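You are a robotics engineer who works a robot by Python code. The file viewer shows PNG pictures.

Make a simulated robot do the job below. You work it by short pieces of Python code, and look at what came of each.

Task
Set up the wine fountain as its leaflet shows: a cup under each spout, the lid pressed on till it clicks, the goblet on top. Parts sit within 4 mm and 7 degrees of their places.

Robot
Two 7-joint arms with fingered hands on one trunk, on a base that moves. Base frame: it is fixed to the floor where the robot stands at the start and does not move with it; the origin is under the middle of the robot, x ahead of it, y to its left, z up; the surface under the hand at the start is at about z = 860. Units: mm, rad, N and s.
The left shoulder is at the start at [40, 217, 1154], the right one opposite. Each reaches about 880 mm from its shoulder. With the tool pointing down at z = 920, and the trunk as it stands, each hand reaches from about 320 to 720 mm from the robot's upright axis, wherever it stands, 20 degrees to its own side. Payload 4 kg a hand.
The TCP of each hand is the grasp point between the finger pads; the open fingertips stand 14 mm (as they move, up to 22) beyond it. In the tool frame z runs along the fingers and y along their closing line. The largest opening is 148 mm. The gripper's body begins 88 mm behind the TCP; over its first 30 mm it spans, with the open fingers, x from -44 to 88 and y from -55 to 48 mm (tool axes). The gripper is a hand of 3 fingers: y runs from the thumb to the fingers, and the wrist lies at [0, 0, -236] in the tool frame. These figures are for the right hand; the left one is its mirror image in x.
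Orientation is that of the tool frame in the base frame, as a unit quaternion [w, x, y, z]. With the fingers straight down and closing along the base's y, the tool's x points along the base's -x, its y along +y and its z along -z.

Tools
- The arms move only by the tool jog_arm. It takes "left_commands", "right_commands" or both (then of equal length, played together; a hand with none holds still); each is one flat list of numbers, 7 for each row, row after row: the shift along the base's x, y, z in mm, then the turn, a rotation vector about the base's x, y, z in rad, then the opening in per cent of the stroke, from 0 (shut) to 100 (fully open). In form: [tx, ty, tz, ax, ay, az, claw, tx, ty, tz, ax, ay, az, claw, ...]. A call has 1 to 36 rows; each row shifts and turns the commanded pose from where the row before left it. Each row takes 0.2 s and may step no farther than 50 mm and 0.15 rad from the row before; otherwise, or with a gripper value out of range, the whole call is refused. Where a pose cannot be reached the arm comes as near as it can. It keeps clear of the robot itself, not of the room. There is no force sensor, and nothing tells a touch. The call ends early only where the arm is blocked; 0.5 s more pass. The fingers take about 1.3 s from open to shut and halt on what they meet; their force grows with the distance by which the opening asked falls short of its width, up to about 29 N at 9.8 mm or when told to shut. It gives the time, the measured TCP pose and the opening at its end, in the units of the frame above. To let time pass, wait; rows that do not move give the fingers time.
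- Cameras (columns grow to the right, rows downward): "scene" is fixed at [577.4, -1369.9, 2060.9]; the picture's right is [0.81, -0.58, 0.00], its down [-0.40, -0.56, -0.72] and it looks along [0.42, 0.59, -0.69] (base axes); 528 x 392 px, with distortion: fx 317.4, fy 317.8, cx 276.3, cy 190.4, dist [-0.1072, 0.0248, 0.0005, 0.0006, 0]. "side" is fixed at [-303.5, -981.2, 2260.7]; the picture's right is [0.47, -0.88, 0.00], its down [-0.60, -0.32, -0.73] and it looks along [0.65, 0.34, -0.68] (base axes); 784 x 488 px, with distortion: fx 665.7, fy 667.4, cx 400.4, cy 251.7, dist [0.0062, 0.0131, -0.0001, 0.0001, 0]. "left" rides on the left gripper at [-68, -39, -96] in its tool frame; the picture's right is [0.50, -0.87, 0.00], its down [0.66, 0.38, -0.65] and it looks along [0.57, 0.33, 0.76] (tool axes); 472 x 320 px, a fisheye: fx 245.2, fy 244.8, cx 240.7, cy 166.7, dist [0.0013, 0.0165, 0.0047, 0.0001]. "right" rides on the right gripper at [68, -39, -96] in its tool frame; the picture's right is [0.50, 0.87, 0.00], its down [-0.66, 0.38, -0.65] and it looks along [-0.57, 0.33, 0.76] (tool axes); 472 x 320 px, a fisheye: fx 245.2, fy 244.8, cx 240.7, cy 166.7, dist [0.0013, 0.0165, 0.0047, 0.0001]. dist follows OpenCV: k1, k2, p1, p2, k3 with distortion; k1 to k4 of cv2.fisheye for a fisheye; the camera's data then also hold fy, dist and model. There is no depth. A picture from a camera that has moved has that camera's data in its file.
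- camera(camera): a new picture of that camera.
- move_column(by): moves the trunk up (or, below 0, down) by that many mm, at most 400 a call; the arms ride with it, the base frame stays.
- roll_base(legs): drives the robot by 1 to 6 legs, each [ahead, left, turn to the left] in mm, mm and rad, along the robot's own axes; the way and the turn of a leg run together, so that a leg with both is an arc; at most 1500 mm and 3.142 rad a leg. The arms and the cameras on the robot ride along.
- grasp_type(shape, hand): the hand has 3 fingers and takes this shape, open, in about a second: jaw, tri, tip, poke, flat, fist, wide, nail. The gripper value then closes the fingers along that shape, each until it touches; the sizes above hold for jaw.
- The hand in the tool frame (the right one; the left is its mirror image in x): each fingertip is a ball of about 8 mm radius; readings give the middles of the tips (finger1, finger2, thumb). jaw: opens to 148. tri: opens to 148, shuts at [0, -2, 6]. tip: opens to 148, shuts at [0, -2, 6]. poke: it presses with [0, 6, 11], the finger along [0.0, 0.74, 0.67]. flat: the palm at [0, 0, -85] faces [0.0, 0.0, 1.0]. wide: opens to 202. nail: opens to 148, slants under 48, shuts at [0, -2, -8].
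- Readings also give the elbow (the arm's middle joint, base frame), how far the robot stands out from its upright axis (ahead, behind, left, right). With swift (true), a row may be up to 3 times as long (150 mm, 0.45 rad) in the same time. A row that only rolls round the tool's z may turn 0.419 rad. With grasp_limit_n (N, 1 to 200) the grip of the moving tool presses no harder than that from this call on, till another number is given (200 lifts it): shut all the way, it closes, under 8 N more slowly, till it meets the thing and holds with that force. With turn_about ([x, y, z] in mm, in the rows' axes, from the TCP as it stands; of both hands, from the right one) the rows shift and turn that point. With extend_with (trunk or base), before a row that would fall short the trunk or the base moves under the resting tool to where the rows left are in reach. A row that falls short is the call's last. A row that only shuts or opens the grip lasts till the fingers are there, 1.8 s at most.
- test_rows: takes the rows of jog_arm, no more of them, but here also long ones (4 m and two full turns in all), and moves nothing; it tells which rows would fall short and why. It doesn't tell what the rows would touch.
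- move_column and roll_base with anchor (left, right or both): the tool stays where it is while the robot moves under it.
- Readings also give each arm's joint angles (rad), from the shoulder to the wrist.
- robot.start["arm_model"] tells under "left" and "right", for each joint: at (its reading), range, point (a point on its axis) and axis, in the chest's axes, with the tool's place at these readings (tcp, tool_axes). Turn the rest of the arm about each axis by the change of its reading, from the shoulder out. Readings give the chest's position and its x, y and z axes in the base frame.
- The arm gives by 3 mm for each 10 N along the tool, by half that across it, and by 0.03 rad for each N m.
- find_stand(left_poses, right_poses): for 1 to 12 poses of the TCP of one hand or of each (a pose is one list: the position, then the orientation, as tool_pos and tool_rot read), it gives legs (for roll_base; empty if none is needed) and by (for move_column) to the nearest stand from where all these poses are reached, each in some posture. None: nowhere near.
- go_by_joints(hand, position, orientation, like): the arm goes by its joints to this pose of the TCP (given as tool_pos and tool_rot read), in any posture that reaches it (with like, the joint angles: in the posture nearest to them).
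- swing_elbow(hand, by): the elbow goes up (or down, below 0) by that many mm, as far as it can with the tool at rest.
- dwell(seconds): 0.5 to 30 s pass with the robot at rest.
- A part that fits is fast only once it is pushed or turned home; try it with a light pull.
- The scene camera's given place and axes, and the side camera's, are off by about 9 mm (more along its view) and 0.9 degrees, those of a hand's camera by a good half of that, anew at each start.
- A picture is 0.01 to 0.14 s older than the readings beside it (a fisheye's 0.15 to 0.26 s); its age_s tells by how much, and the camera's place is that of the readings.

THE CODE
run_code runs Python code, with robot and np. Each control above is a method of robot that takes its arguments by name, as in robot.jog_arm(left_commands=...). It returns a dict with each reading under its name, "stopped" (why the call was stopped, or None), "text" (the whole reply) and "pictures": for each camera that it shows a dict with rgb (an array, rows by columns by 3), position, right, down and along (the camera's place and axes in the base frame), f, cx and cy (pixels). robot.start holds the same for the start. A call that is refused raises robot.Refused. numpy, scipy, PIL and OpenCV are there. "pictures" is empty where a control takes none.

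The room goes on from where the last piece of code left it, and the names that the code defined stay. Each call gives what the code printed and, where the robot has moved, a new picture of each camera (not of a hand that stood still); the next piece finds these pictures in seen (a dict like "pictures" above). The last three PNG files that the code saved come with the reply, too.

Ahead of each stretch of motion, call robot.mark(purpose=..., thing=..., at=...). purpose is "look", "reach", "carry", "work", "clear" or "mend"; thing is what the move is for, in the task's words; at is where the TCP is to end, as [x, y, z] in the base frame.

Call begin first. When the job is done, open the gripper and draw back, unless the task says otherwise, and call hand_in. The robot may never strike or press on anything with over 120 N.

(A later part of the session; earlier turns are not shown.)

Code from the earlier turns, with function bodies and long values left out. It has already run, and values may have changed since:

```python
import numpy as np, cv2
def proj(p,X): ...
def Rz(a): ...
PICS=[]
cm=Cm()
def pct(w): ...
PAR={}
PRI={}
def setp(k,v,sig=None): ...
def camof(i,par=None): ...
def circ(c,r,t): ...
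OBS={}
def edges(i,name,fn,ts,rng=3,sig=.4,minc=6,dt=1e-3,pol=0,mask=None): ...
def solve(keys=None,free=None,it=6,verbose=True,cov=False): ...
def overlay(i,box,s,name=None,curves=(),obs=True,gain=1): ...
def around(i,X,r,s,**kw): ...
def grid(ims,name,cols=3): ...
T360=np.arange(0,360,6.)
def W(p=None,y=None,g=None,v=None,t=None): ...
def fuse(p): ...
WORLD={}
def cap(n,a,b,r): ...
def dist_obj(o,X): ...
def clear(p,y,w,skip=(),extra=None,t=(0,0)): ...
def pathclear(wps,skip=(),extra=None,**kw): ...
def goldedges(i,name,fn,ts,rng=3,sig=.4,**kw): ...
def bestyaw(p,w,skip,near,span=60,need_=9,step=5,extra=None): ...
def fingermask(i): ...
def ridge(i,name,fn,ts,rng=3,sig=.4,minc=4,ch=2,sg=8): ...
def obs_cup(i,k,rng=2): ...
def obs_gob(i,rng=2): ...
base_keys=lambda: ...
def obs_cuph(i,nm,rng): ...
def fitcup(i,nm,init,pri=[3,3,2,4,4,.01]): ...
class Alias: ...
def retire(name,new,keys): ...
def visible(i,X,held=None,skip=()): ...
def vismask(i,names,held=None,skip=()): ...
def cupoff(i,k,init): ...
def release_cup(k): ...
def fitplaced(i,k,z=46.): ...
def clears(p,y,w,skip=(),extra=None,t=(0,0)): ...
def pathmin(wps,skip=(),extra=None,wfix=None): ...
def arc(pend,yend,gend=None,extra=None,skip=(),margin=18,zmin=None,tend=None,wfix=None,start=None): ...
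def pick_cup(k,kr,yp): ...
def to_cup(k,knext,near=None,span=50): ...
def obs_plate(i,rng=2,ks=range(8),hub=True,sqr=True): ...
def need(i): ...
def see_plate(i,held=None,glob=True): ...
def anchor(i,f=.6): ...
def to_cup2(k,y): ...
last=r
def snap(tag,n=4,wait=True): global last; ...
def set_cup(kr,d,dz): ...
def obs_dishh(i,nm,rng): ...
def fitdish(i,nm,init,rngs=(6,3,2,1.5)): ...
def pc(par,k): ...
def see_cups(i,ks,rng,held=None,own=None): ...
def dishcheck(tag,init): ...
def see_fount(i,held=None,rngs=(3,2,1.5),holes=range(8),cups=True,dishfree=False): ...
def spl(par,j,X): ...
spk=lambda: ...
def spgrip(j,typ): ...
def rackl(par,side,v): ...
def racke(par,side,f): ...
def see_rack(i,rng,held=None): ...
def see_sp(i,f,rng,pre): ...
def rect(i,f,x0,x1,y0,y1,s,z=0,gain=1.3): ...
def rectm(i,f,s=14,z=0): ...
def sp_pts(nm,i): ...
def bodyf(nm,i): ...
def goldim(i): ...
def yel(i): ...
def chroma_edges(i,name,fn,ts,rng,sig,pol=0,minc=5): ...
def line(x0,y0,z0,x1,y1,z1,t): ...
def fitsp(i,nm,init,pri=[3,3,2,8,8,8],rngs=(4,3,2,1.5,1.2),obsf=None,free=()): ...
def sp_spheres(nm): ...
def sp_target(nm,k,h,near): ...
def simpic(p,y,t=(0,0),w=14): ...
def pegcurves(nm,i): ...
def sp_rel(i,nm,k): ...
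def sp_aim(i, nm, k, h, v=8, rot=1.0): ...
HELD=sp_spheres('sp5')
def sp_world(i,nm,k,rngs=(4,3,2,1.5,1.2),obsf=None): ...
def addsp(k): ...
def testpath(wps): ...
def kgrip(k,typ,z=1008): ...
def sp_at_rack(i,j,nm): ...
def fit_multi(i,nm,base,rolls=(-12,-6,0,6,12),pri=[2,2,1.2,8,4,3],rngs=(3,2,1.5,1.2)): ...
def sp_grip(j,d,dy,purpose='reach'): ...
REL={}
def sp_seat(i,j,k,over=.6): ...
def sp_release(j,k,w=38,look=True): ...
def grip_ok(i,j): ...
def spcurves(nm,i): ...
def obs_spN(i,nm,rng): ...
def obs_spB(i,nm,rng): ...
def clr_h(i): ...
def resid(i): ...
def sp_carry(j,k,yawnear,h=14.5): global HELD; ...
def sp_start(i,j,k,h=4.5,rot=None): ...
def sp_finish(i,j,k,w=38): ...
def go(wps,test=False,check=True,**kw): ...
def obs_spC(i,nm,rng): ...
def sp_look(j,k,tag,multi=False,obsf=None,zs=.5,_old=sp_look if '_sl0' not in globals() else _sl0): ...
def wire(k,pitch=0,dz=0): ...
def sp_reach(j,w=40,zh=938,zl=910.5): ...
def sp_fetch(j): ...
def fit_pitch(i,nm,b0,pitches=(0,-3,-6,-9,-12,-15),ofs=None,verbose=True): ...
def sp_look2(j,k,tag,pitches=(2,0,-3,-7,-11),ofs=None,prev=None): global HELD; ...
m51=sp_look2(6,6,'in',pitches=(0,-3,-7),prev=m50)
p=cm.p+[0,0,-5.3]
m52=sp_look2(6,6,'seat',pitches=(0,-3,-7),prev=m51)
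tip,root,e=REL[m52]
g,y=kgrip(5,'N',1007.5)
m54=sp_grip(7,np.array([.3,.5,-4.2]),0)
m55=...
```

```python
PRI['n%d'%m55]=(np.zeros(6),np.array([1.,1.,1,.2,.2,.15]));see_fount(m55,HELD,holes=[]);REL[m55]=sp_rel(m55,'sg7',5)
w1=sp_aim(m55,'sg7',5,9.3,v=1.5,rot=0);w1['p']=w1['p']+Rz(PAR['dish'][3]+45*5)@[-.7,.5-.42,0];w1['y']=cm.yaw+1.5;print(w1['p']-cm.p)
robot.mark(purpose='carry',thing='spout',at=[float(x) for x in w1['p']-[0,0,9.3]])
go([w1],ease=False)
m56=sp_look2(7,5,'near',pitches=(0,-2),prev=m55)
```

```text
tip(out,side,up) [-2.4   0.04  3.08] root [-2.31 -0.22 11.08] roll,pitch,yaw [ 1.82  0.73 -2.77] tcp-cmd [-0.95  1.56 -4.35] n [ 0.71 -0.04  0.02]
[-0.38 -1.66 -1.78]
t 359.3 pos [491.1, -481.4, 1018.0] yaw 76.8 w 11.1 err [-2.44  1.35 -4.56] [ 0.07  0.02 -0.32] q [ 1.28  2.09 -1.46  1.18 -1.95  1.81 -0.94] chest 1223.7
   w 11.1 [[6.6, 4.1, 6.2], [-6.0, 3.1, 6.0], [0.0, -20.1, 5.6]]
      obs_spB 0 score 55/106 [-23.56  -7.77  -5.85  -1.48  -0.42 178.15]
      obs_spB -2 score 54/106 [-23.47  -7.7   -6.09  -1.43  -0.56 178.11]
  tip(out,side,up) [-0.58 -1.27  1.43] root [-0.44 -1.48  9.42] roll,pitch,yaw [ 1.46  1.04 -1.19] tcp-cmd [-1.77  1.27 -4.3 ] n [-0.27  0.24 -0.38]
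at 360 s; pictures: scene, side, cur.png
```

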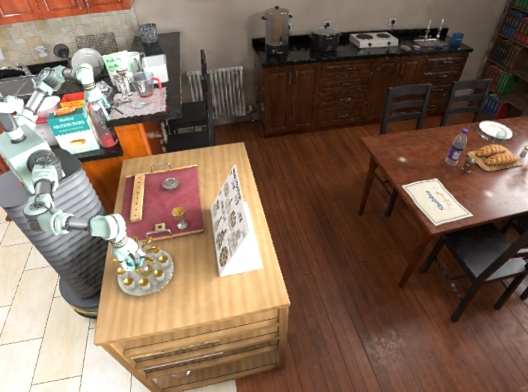

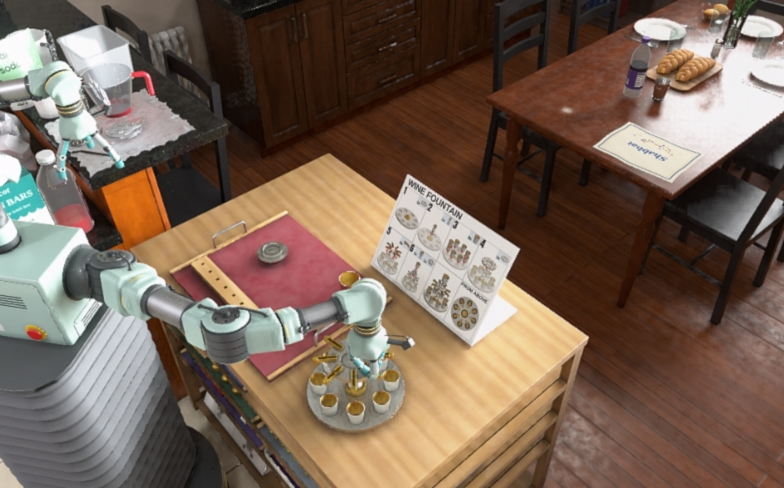

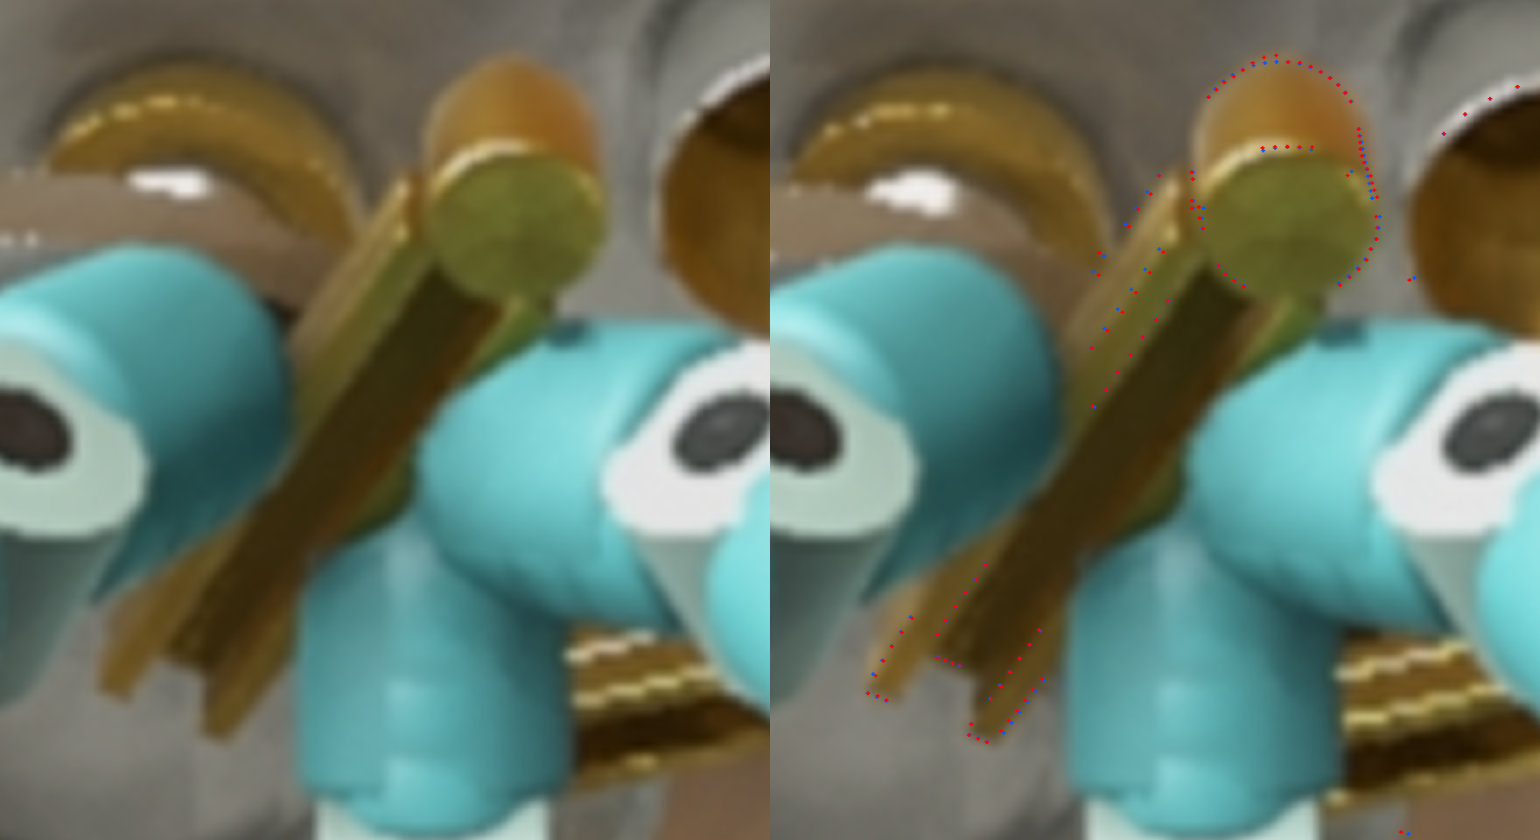

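```python
Rk=Rz(PAR['dish'][3]+45*5);p1=cm.p+Rk@[0,1.45,-.2];p2=p1-[0,0,3.3]
robot.mark(purpose='carry',thing='spout',at=[float(x) for x in p2-[0,0,6]])
go([W(p1,v=.8),W(p2,v=1.2)],ease=False)
m57=sp_look2(7,5,'in',pitches=(0,-3,-7,-11),prev=m56)
```

```text
t 361.2 pos [492.3, -481.4, 1016.3] yaw 76.8 w 11.2 err [-2.64  1.71 -2.76] [ 0.05 -0.14 -0.32] q [ 1.29  2.08 -1.47  1.17 -1.94  1.8  -0.94] chest 1223.7
   w 11.2 [[6.6, 4.1, 6.2], [-5.2, 2.7, 6.1], [0.0, -20.1, 5.6]]
      obs_spB 0 score 52/110 [-23.98  -7.78  -6.92  -2.82  -4.18 178.69]
      obs_spB -3 score 53/109 [-23.82  -7.66  -7.36  -2.96  -4.51 178.56]
      obs_spB -7 score 52/109 [-23.63  -7.51  -7.93  -3.03  -4.91 178.44]
      obs_spB -11 score 52/110 [-23.44  -7.33  -8.52  -3.26  -5.34 178.3 ]
  tip(out,side,up) [-1.9   0.34 -0.23] root [-1.2  -0.08  7.73] roll,pitch,yaw [ 2.99  5.04 -0.67] tcp-cmd [-1.53  1.69 -3.88] n [ 0.89  0.07 -1.25]
at 362 s; pictures: scene, right, side, cur.png
```

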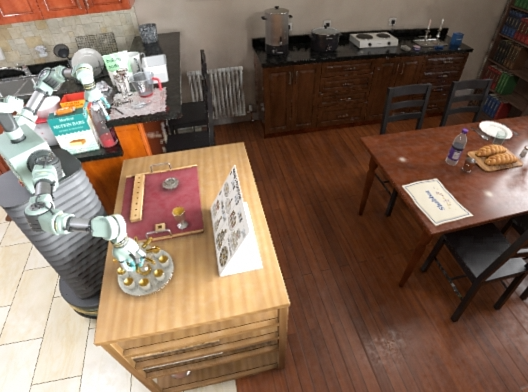

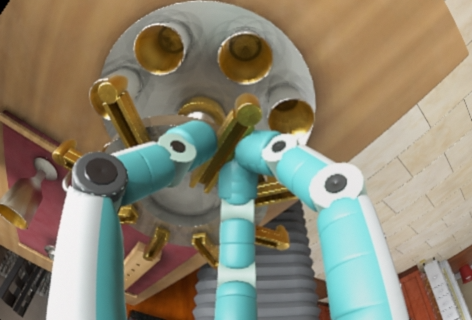

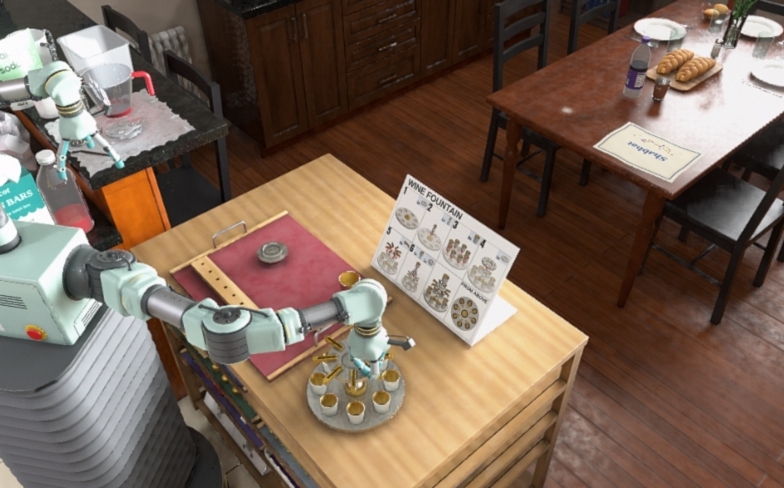

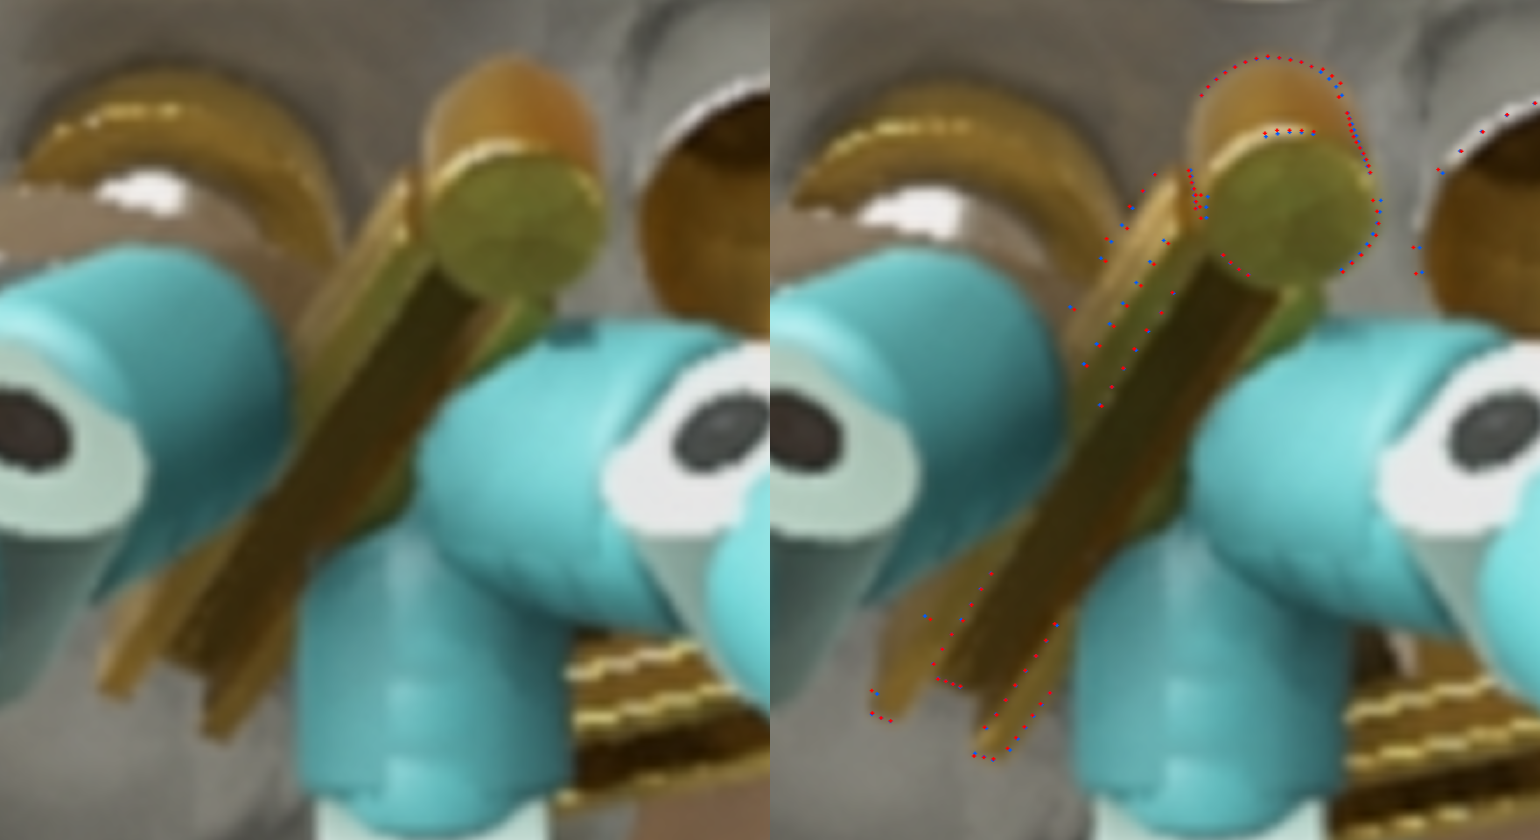

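```python
w1=sp_aim(m57,'sg7',5,8.0,v=.8,rot=.45);w1['p']=w1['p']+Rk@[-.25,-.2,0];print(Rk.T@(w1['p']-cm.p),w1['y'],w1['t'])
w2=dict(w1);w2['p']=w1['p']-[0,0,2.4];w2['v']=1.2
robot.mark(purpose='mend',thing='spout',at=[float(x) for x in w2['p']])
go([w1,w2],ease=False)
m58=sp_look2(7,5,'in2',pitches=(2,0,-3,-7),prev=m57)
```

```text
[0.82 0.09 1.13] 77.18890829959378 [1.27 1.79]
t 362.7 pos [492.6, -481.6, 1014.6] yaw 77.2 w 11.1 err [-2.23  2.33 -3.19] [ 0.1   0.07 -0.1 ] q [ 1.26  2.08 -1.46  1.2  -1.97  1.79 -0.91] chest 1223.7
   w 11.1 [[6.6, 4.1, 6.2], [-6.3, 4.1, 6.4], [0.0, -20.1, 5.6]]
      obs_spB 2 score 49/107 [-23.49  -7.29  -7.05  -3.7   -3.25 177.92]
      obs_spB 0 score 49/104 [-23.37  -7.18  -7.43  -3.94  -3.5  177.85]
      obs_spB -3 score 51/106 [-23.24  -7.1   -7.85  -3.83  -3.83 177.82]
      obs_spB -7 score 50/104 [-22.98  -6.89  -8.6   -3.96  -4.38 177.66]
  tip(out,side,up) [-1.   -0.35 -2.93] root [-0.67 -0.69  5.06] roll,pitch,yaw [ 2.36  2.36 -0.92] tcp-cmd [-1.69  2.   -3.53] n [1.22 1.39 0.1 ]
at 363 s; pictures: scene, side, cur.png
```

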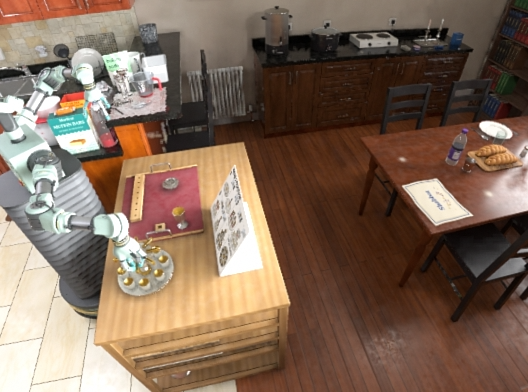

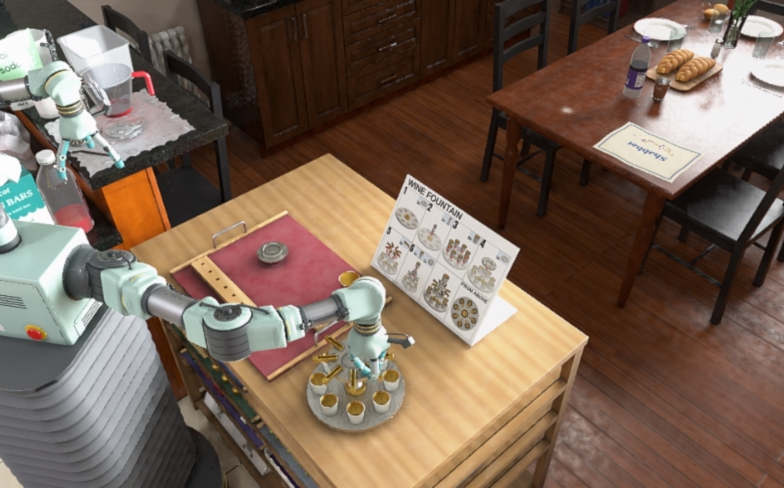

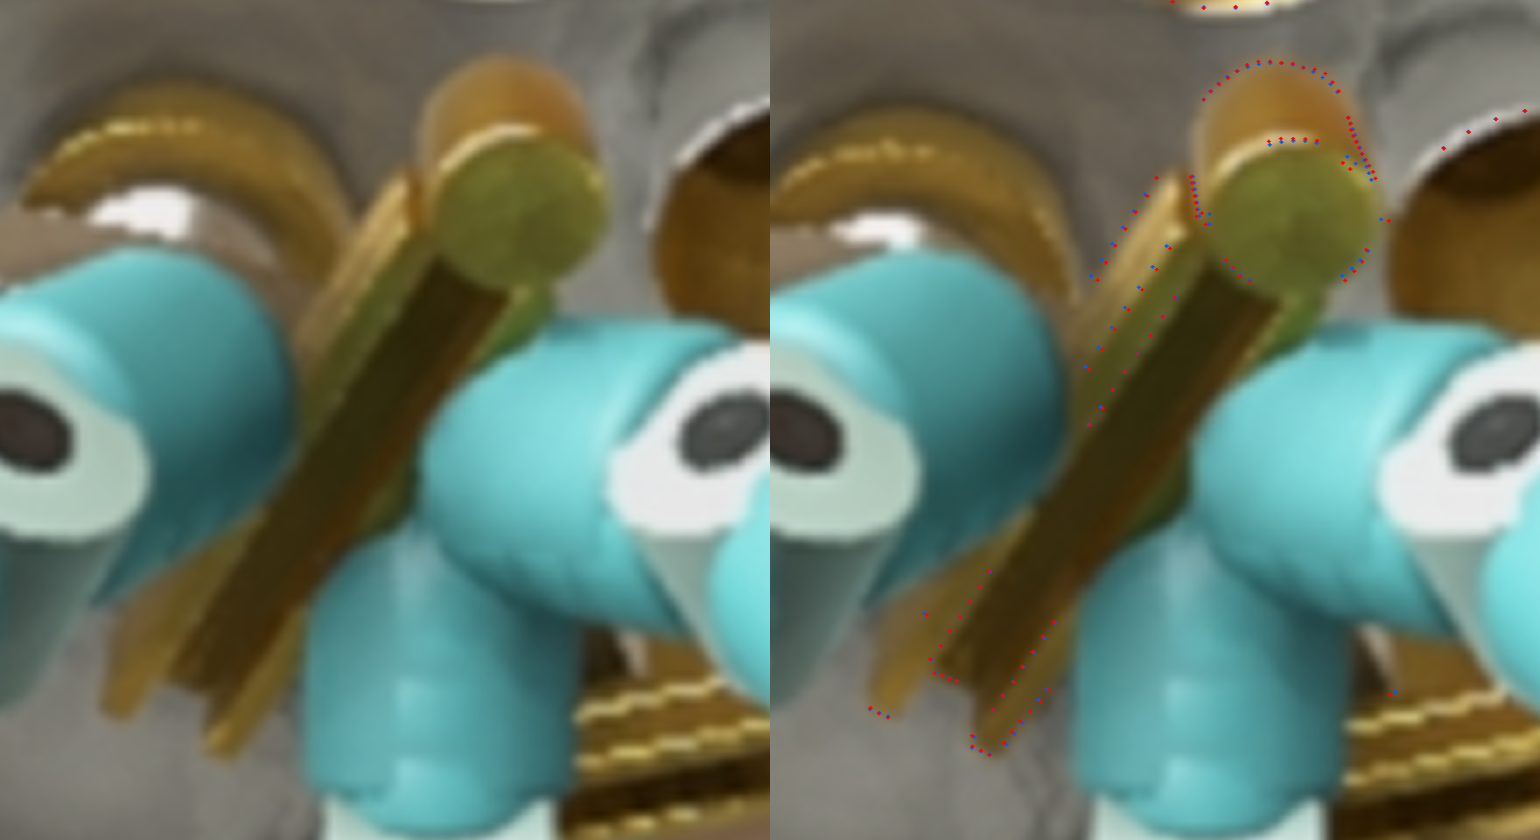

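```python
w1=sp_aim(m58,'sg7',5,-.9,v=2,rot=.5);w1['p']=w1['p']+Rk@[-.7,-.2,0];print(Rk.T@(w1['p']-cm.p),w1['y'],w1['t'])
robot.mark(purpose='carry',thing='spout',at=[float(x) for x in w1['p']])
go([w1],ease=False)
m59=sp_look2(7,5,'seat',pitches=(2,0,-3,-7),prev=m58)
tip,root,e=REL[m59]
if root[2]<.6 and abs(e[1])<4:
    robot.mark(purpose='clear',thing='spout',at=[float(x) for x in cm.p+[0,0,36]])
    go([W(cm.p+[0,0,.6],g=pct(14),v=2),W(cm.p+[0,0,1],g=pct(29),v=2),W(cm.p+[0,0,1.5],g=pct(29),v=.3),W(cm.p+[0,0,16],g=pct(29),v=9),W(cm.p+[0,0,36],g=pct(60),v=14)])
    addsp(5);m60=snap('s7rel');PRI['n%d'%m60]=(np.zeros(6),np.array([1.,1.,1,.2,.2,.15]));see_fount(m60,None,holes=[])
    overlay(m60,(70,55,310,270),7,name='rel.png',obs=False,curves=sum([wire(k,5) for k in range(8)],[]))
```

```text
[-0.12  0.79 -5.44] 77.68026903998913 [2.49 2.93]
t 364.3 pos [492.5, -482.1, 1008.7] yaw 77.7 w 10.7 err [-3.13  1.91 -3.65] [ 0.06  0.12 -0.11] q [ 1.25  2.06 -1.48  1.21 -1.98  1.78 -0.89] chest 1223.7
   w 10.7 [[6.6, 4.1, 6.2], [-5.8, 4.2, 5.1], [0.0, -20.1, 5.6]]
      obs_spB 2 score 49/114 [-23.59  -7.65  -7.89  -1.95  -4.69 178.83]
      obs_spB 0 score 49/115 [-23.47  -7.55  -8.23  -2.06  -4.94 178.74]
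      obs_spB -3 score 50/113 [-23.28  -7.37  -8.78  -2.51  -5.33 178.57]
      obs_spB -7 score 49/114 [-23.03  -7.16  -9.52  -2.79  -5.84 178.4 ]
  tip(out,side,up) [-0.88 -0.48 -9.36] root [-0.53 -0.44 -1.37] roll,pitch,yaw [-0.29  2.53  0.12] tcp-cmd [-1.31  1.78 -4.03] n [ 1.12  0.2  -0.52]
t 367.5 pos [492.1, -481.8, 1043.4] yaw 77.7 w 57.7 err [-3.53  2.21 -4.95] [ 0.06  0.12 -0.11] q [ 1.17  2.08 -1.35  1.19 -2.01  1.88 -0.95] chest 1223.2
at 368 s; pictures: scene, right, side, cur.png, rel.png
```

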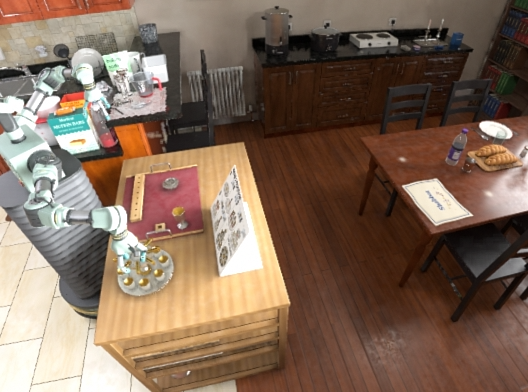

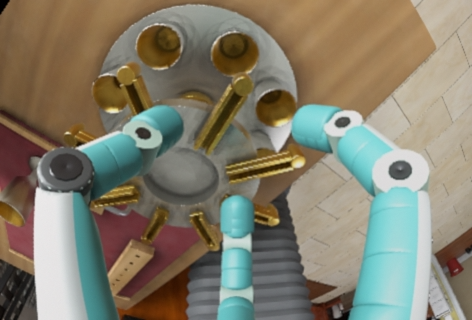

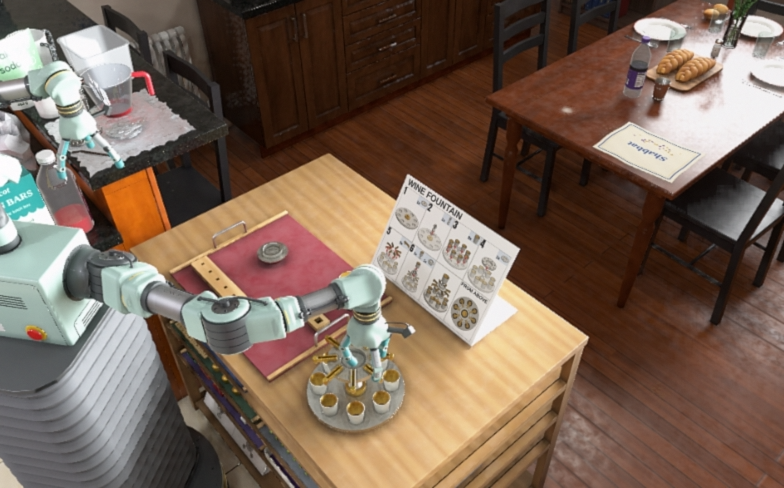

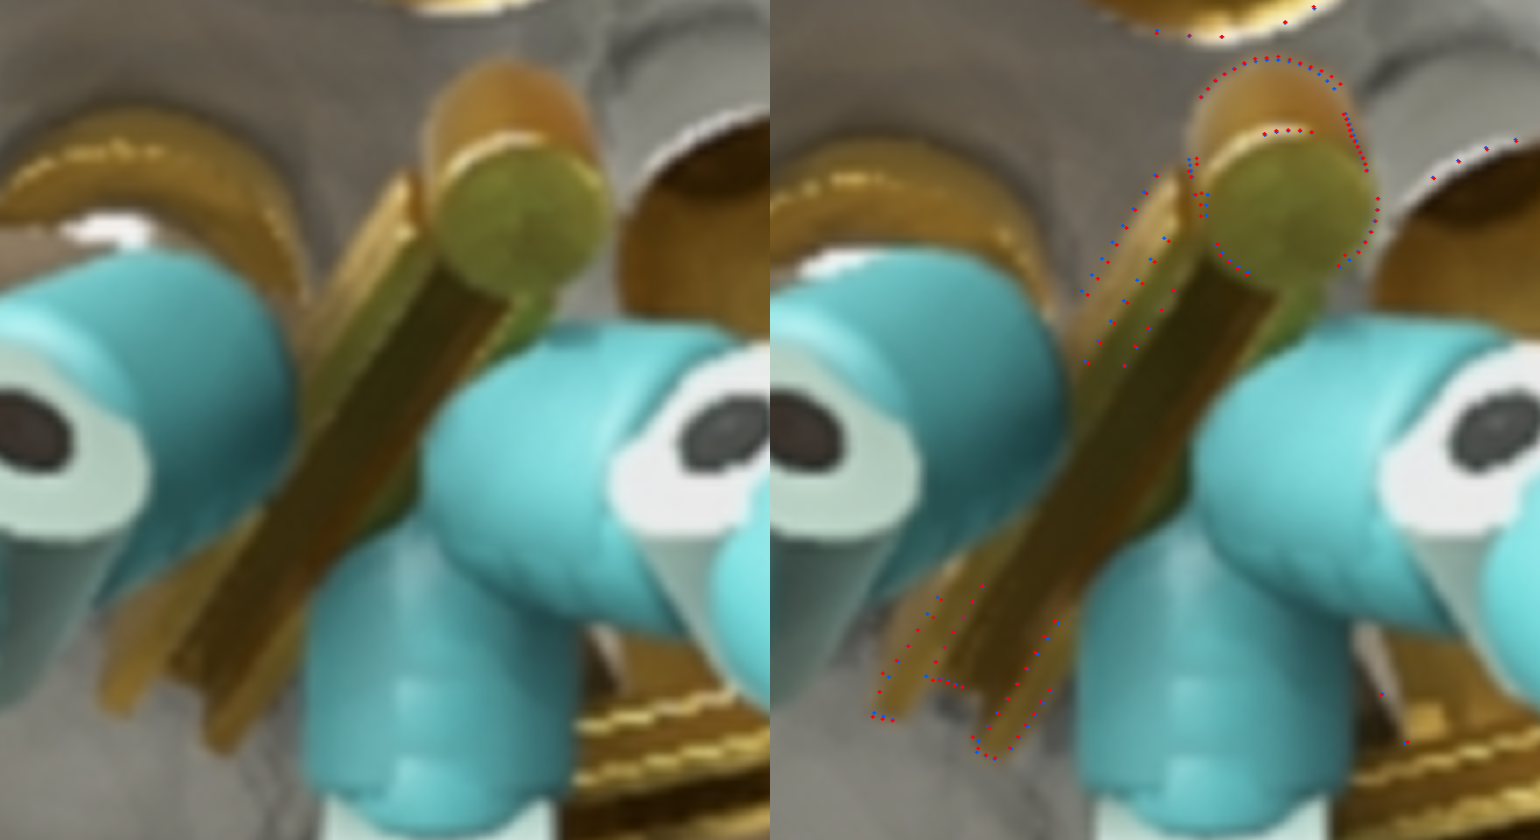

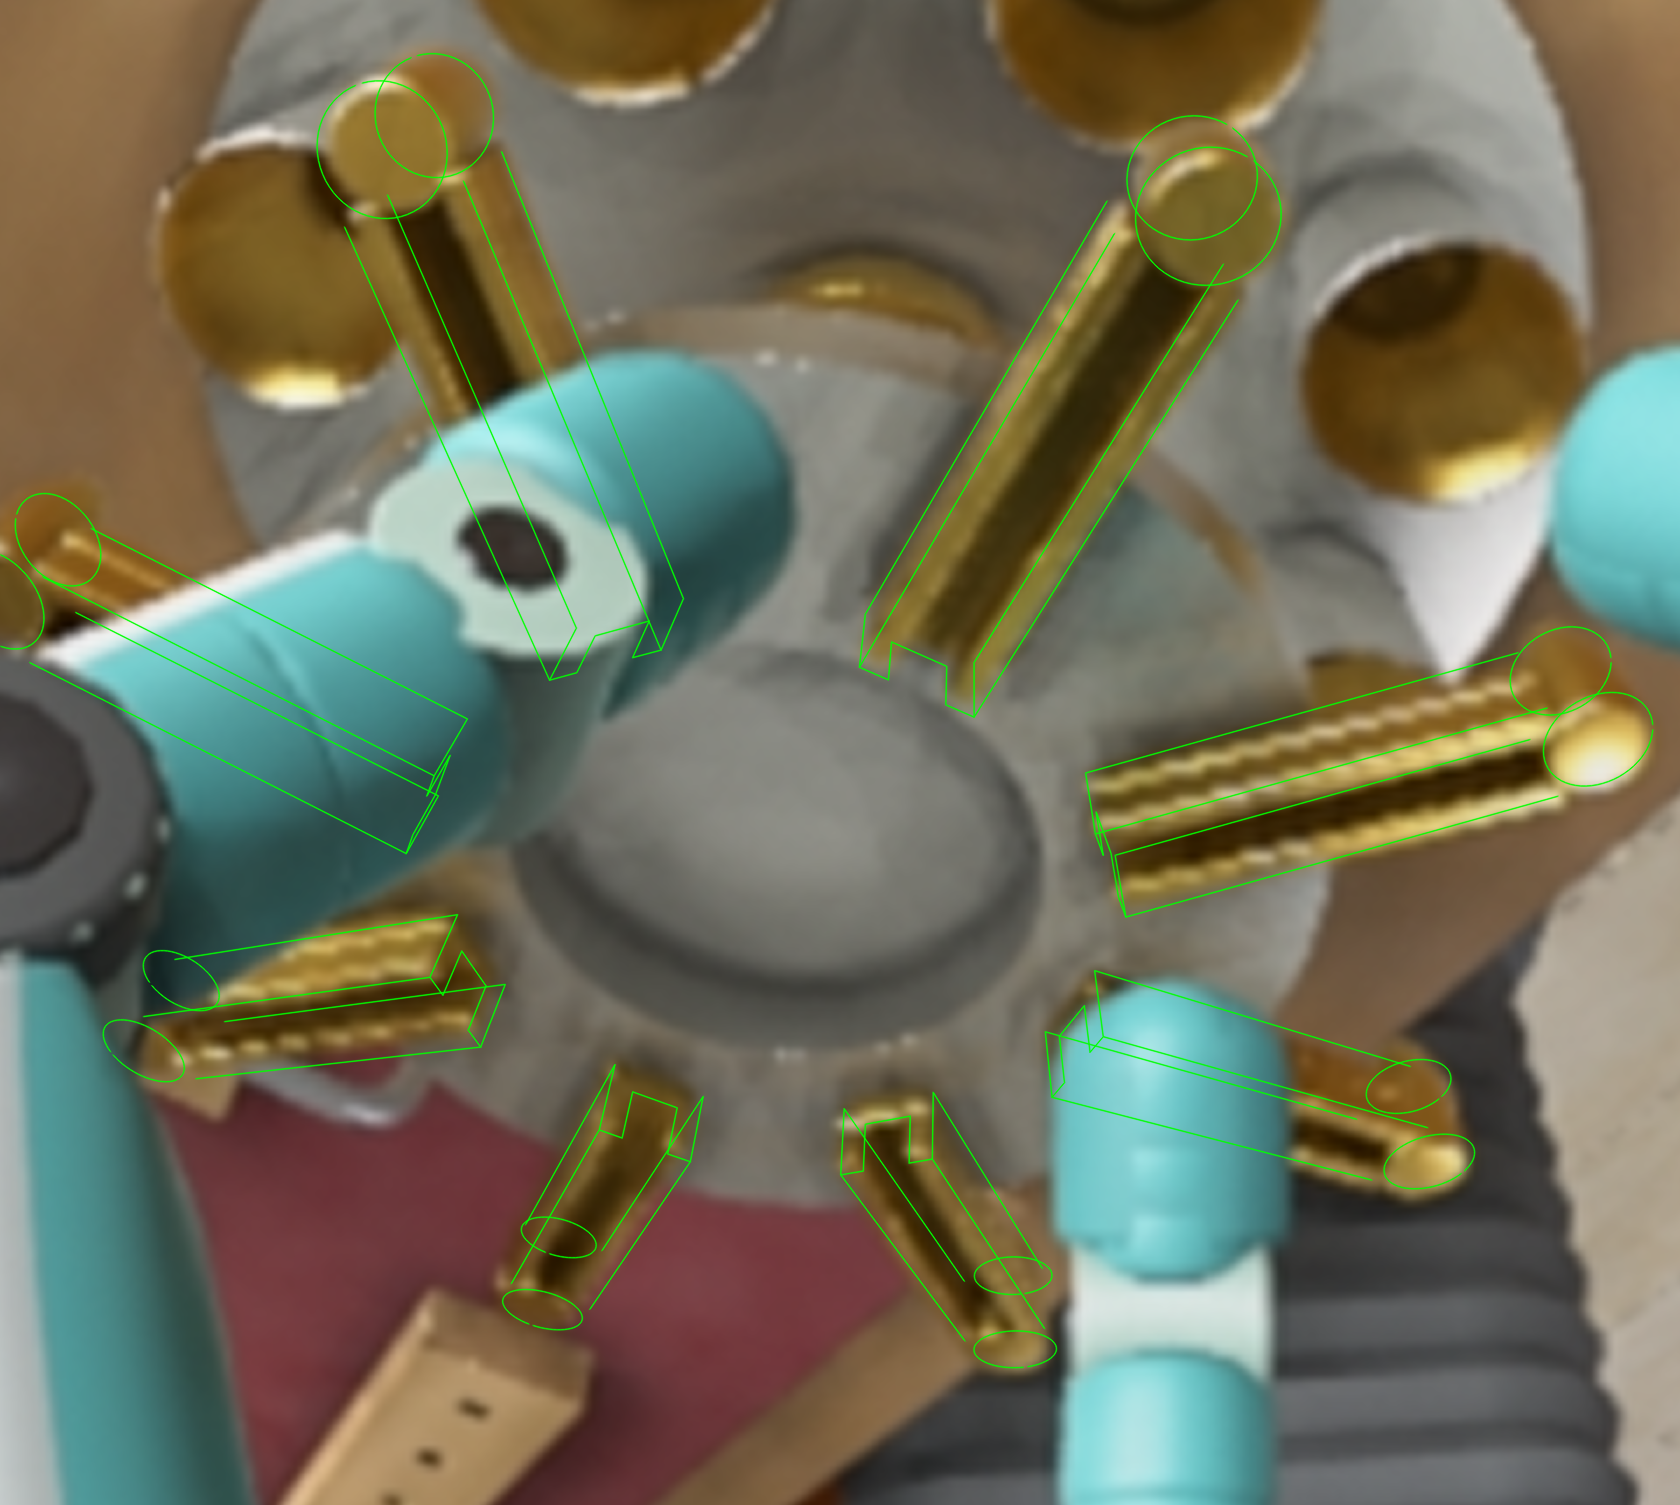

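```python
def best_views(P,n=6,maxang=62):
    out=[]
    for i,p in enumerate(PICS):
        if p['cam']!='right': continue
        c=camof(i);u=proj(c,np.array([P],float))[0];d=np.linalg.norm(np.array(P)-c['position'])
        if 25<u[0]<447 and 20<u[1]<305 and np.dot(np.array(P)-c['position'],c['along'])>0:
            fm=fingermask(i);r=int(245*45/d);x0,y0=int(u[0]),int(u[1])
            occ=fm[max(0,y0-r):y0+r,max(0,x0-r):x0+r].mean()
            el=np.degrees(np.arcsin((c['position'][2]-P[2])/d))
            out.append((d*(1+2.5*occ),i,p['tag'],round(d),round(float(occ),2),round(el)))
    return sorted(out)[:n]
LV=best_views(PAR['lid'],12);print(*LV,sep='\n')
ims=[]
for _,i,*r_ in LV[:9]:
    d=np.linalg.norm(PAR['lid']-camof(i)['position']);r=int(245*62/d)
    ims.append(cv2.resize(around(i,PAR['lid'],r,600/(2*r),obs=False,gain=1.3),(600,600)))
grid(ims,'cur.png',3)
```

```text
(np.float64(218.905406189433), 29, 'hov3', 217, 0.0, 42)
(np.float64(230.81958375770932), 32, 'hov8', 208, 0.04, 45)
(np.float64(287.52815713978583), 102, 's4grip', 288, 0.0, 20)
(np.float64(288.6163894089944), 101, 's4pre', 289, 0.0, 21)
(np.float64(292.03937069432624), 125, 's7grip', 292, 0.0, 20)
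(np.float64(294.44755224612214), 41, 'hov6', 209, 0.16, 45)
(np.float64(296.1203643167078), 103, 's4lift', 296, 0.0, 25)
(np.float64(299.8813911371903), 50, 'dishlift', 300, 0.0, 28)
(np.float64(300.39502876697566), 49, 'dishhov', 300, 0.0, 28)
(np.float64(309.6343273753143), 126, 's7lift', 302, 0.01, 25)
(np.float64(340.3554058189226), 124, 's7pre', 294, 0.06, 21)
(np.float64(363.6194135311736), 62, 's0grip', 364, 0.0, 16)
at 368 s; pictures: cur.png
```

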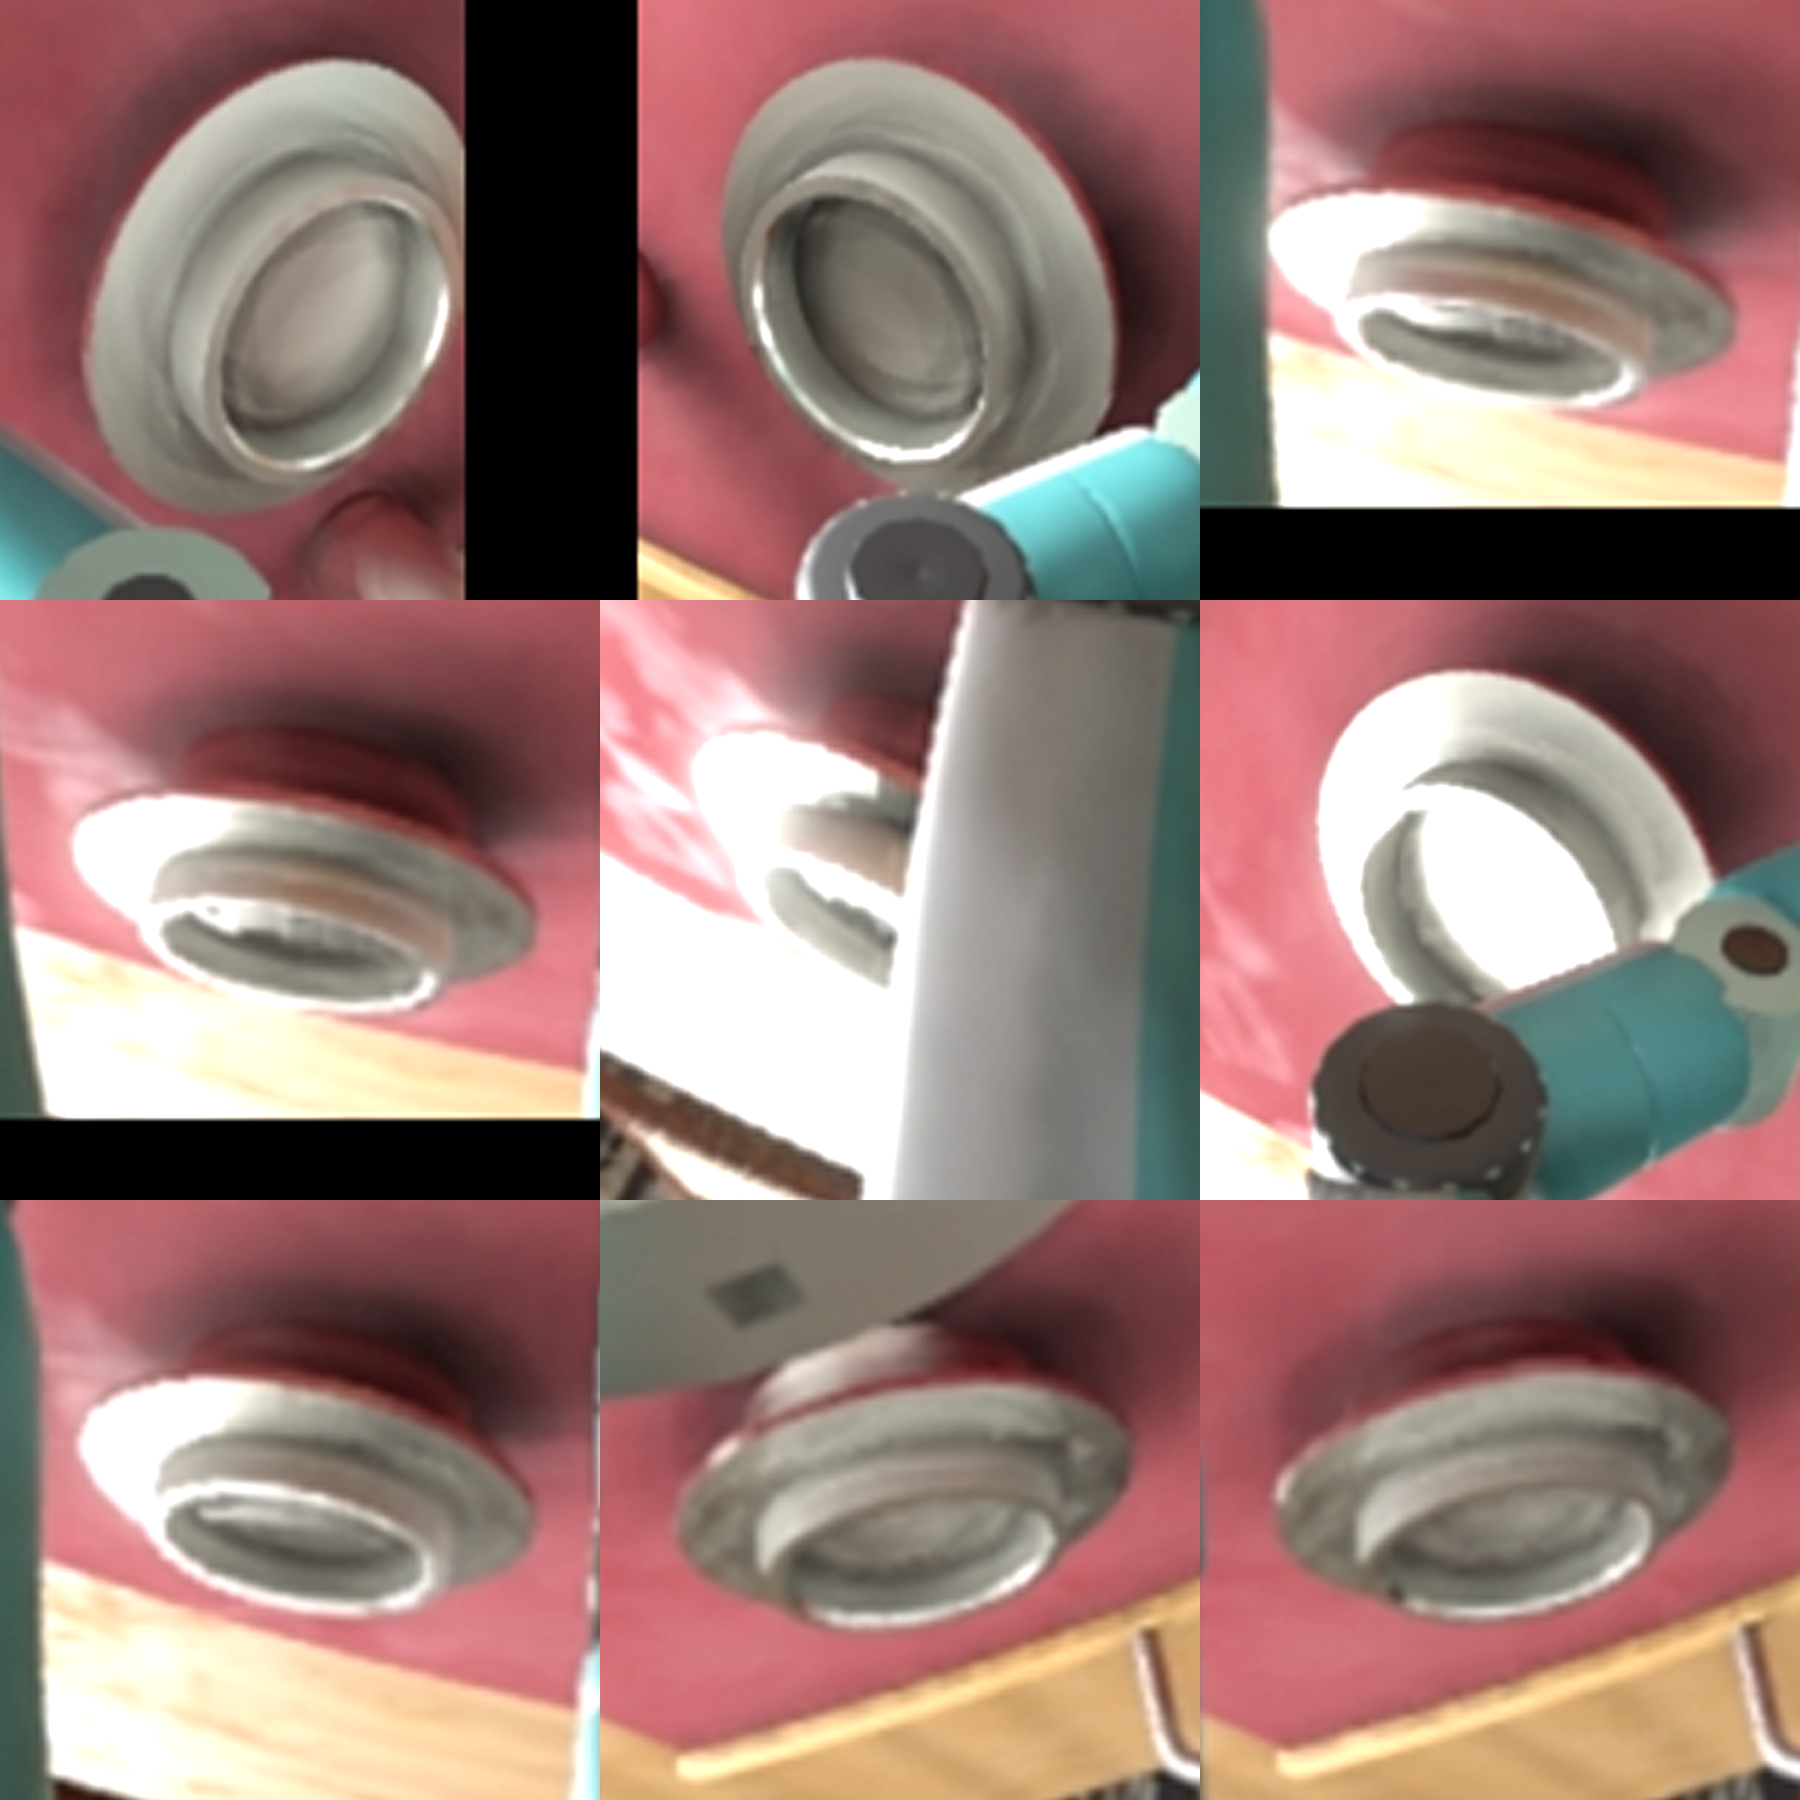

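```python
def facing(i,c):
    d=camof(i)['position']-np.array(c);return np.degrees(np.arctan2(d[1],d[0]))
setp('lid',PAR['lid'],[3,3,3]);setp('lidD',[46.],[2]);setp('lidR',[28.5,24.,11.,29.5,-23.,-3.],[3,3,3,2,2,2])  # ring out, ring in, ring height, plug r, plug bottom, flange underside
LI=[29,32,41,101,102,103,49,50]
def lidobs(i,rng):
    a=facing(i,PAR['lid']);L=lambda p,r,dz,t:circ(p['lid']+[0,0,dz],r,t)
    edges(i,'lid',lambda p,t:L(p,p['lidD'][0],0,t),a+np.arange(-110,111,8.),rng,sig=.5)
    edges(i,'lidIn',lambda p,t:L(p,p['lidR'][1],p['lidR'][2],t),np.arange(0,360,12.),min(rng,1.5),sig=.8)
    edges(i,'lidOut',lambda p,t:L(p,p['lidR'][0],p['lidR'][2],t),a+np.arange(110,251,10.),rng,sig=.6)
    edges(i,'lidBase',lambda p,t:L(p,p['lidR'][0],0,t),a+np.arange(-70,71,10.),min(rng,1.5),sig=1.5,minc=3)
    if i>48: edges(i,'lidPlug',lambda p,t:L(p,p['lidR'][3],p['lidR'][4],t),a+np.arange(-75,76,10.),rng,sig=.8,minc=1.5)
for i in LI:
    if 'n%d'%i not in PRI: PRI['n%d'%i]=(np.zeros(6),np.array([.6,.6,.6,.09,.09,.08]))
for k_ in [k for k in OBS if k[1].startswith('lid')]: del OBS[k_]
for rng in (3,2,1.5):
    for i in LI: lidobs(i,rng)
    solve([k for k in OBS if k[1].startswith('lid')],['lid','lidD','lidR'],verbose=rng==1.5)
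def lidcurves(c=None):
    c=PAR['lid'] if c is None else c;R=PAR['lidR']
    return [circ(c,PAR['lidD'][0],T360),circ(c+[0,0,R[2]],R[0],T360),circ(c+[0,0,R[2]],R[1],T360),circ(c+[0,0,R[4]],R[3],T360),circ(c+[0,0,R[5]],PAR['lidD'][0],T360)]
ims=[]
for i in (29,32,101,103,50,49):
    d=np.linalg.norm(PAR['lid']-camof(i)['position']);r=int(245*62/d)
    ims.append(cv2.resize(around(i,PAR['lid'],r,640/(2*r),curves=lidcurves(),gain=1.4),(640,640)))
grid(ims,'cur.png',3)
```

```text
lid [817.89  46.73 892.88] +- [0.07 0.06 0.08]
lidD [46.04] +- [0.06]
lidR [ 27.65  25.73  11.11  30.2  -23.33  -3.  ] +- [0.13 0.09 0.11 0.34 0.36 2.  ]
at 368 s; pictures: cur.png
```

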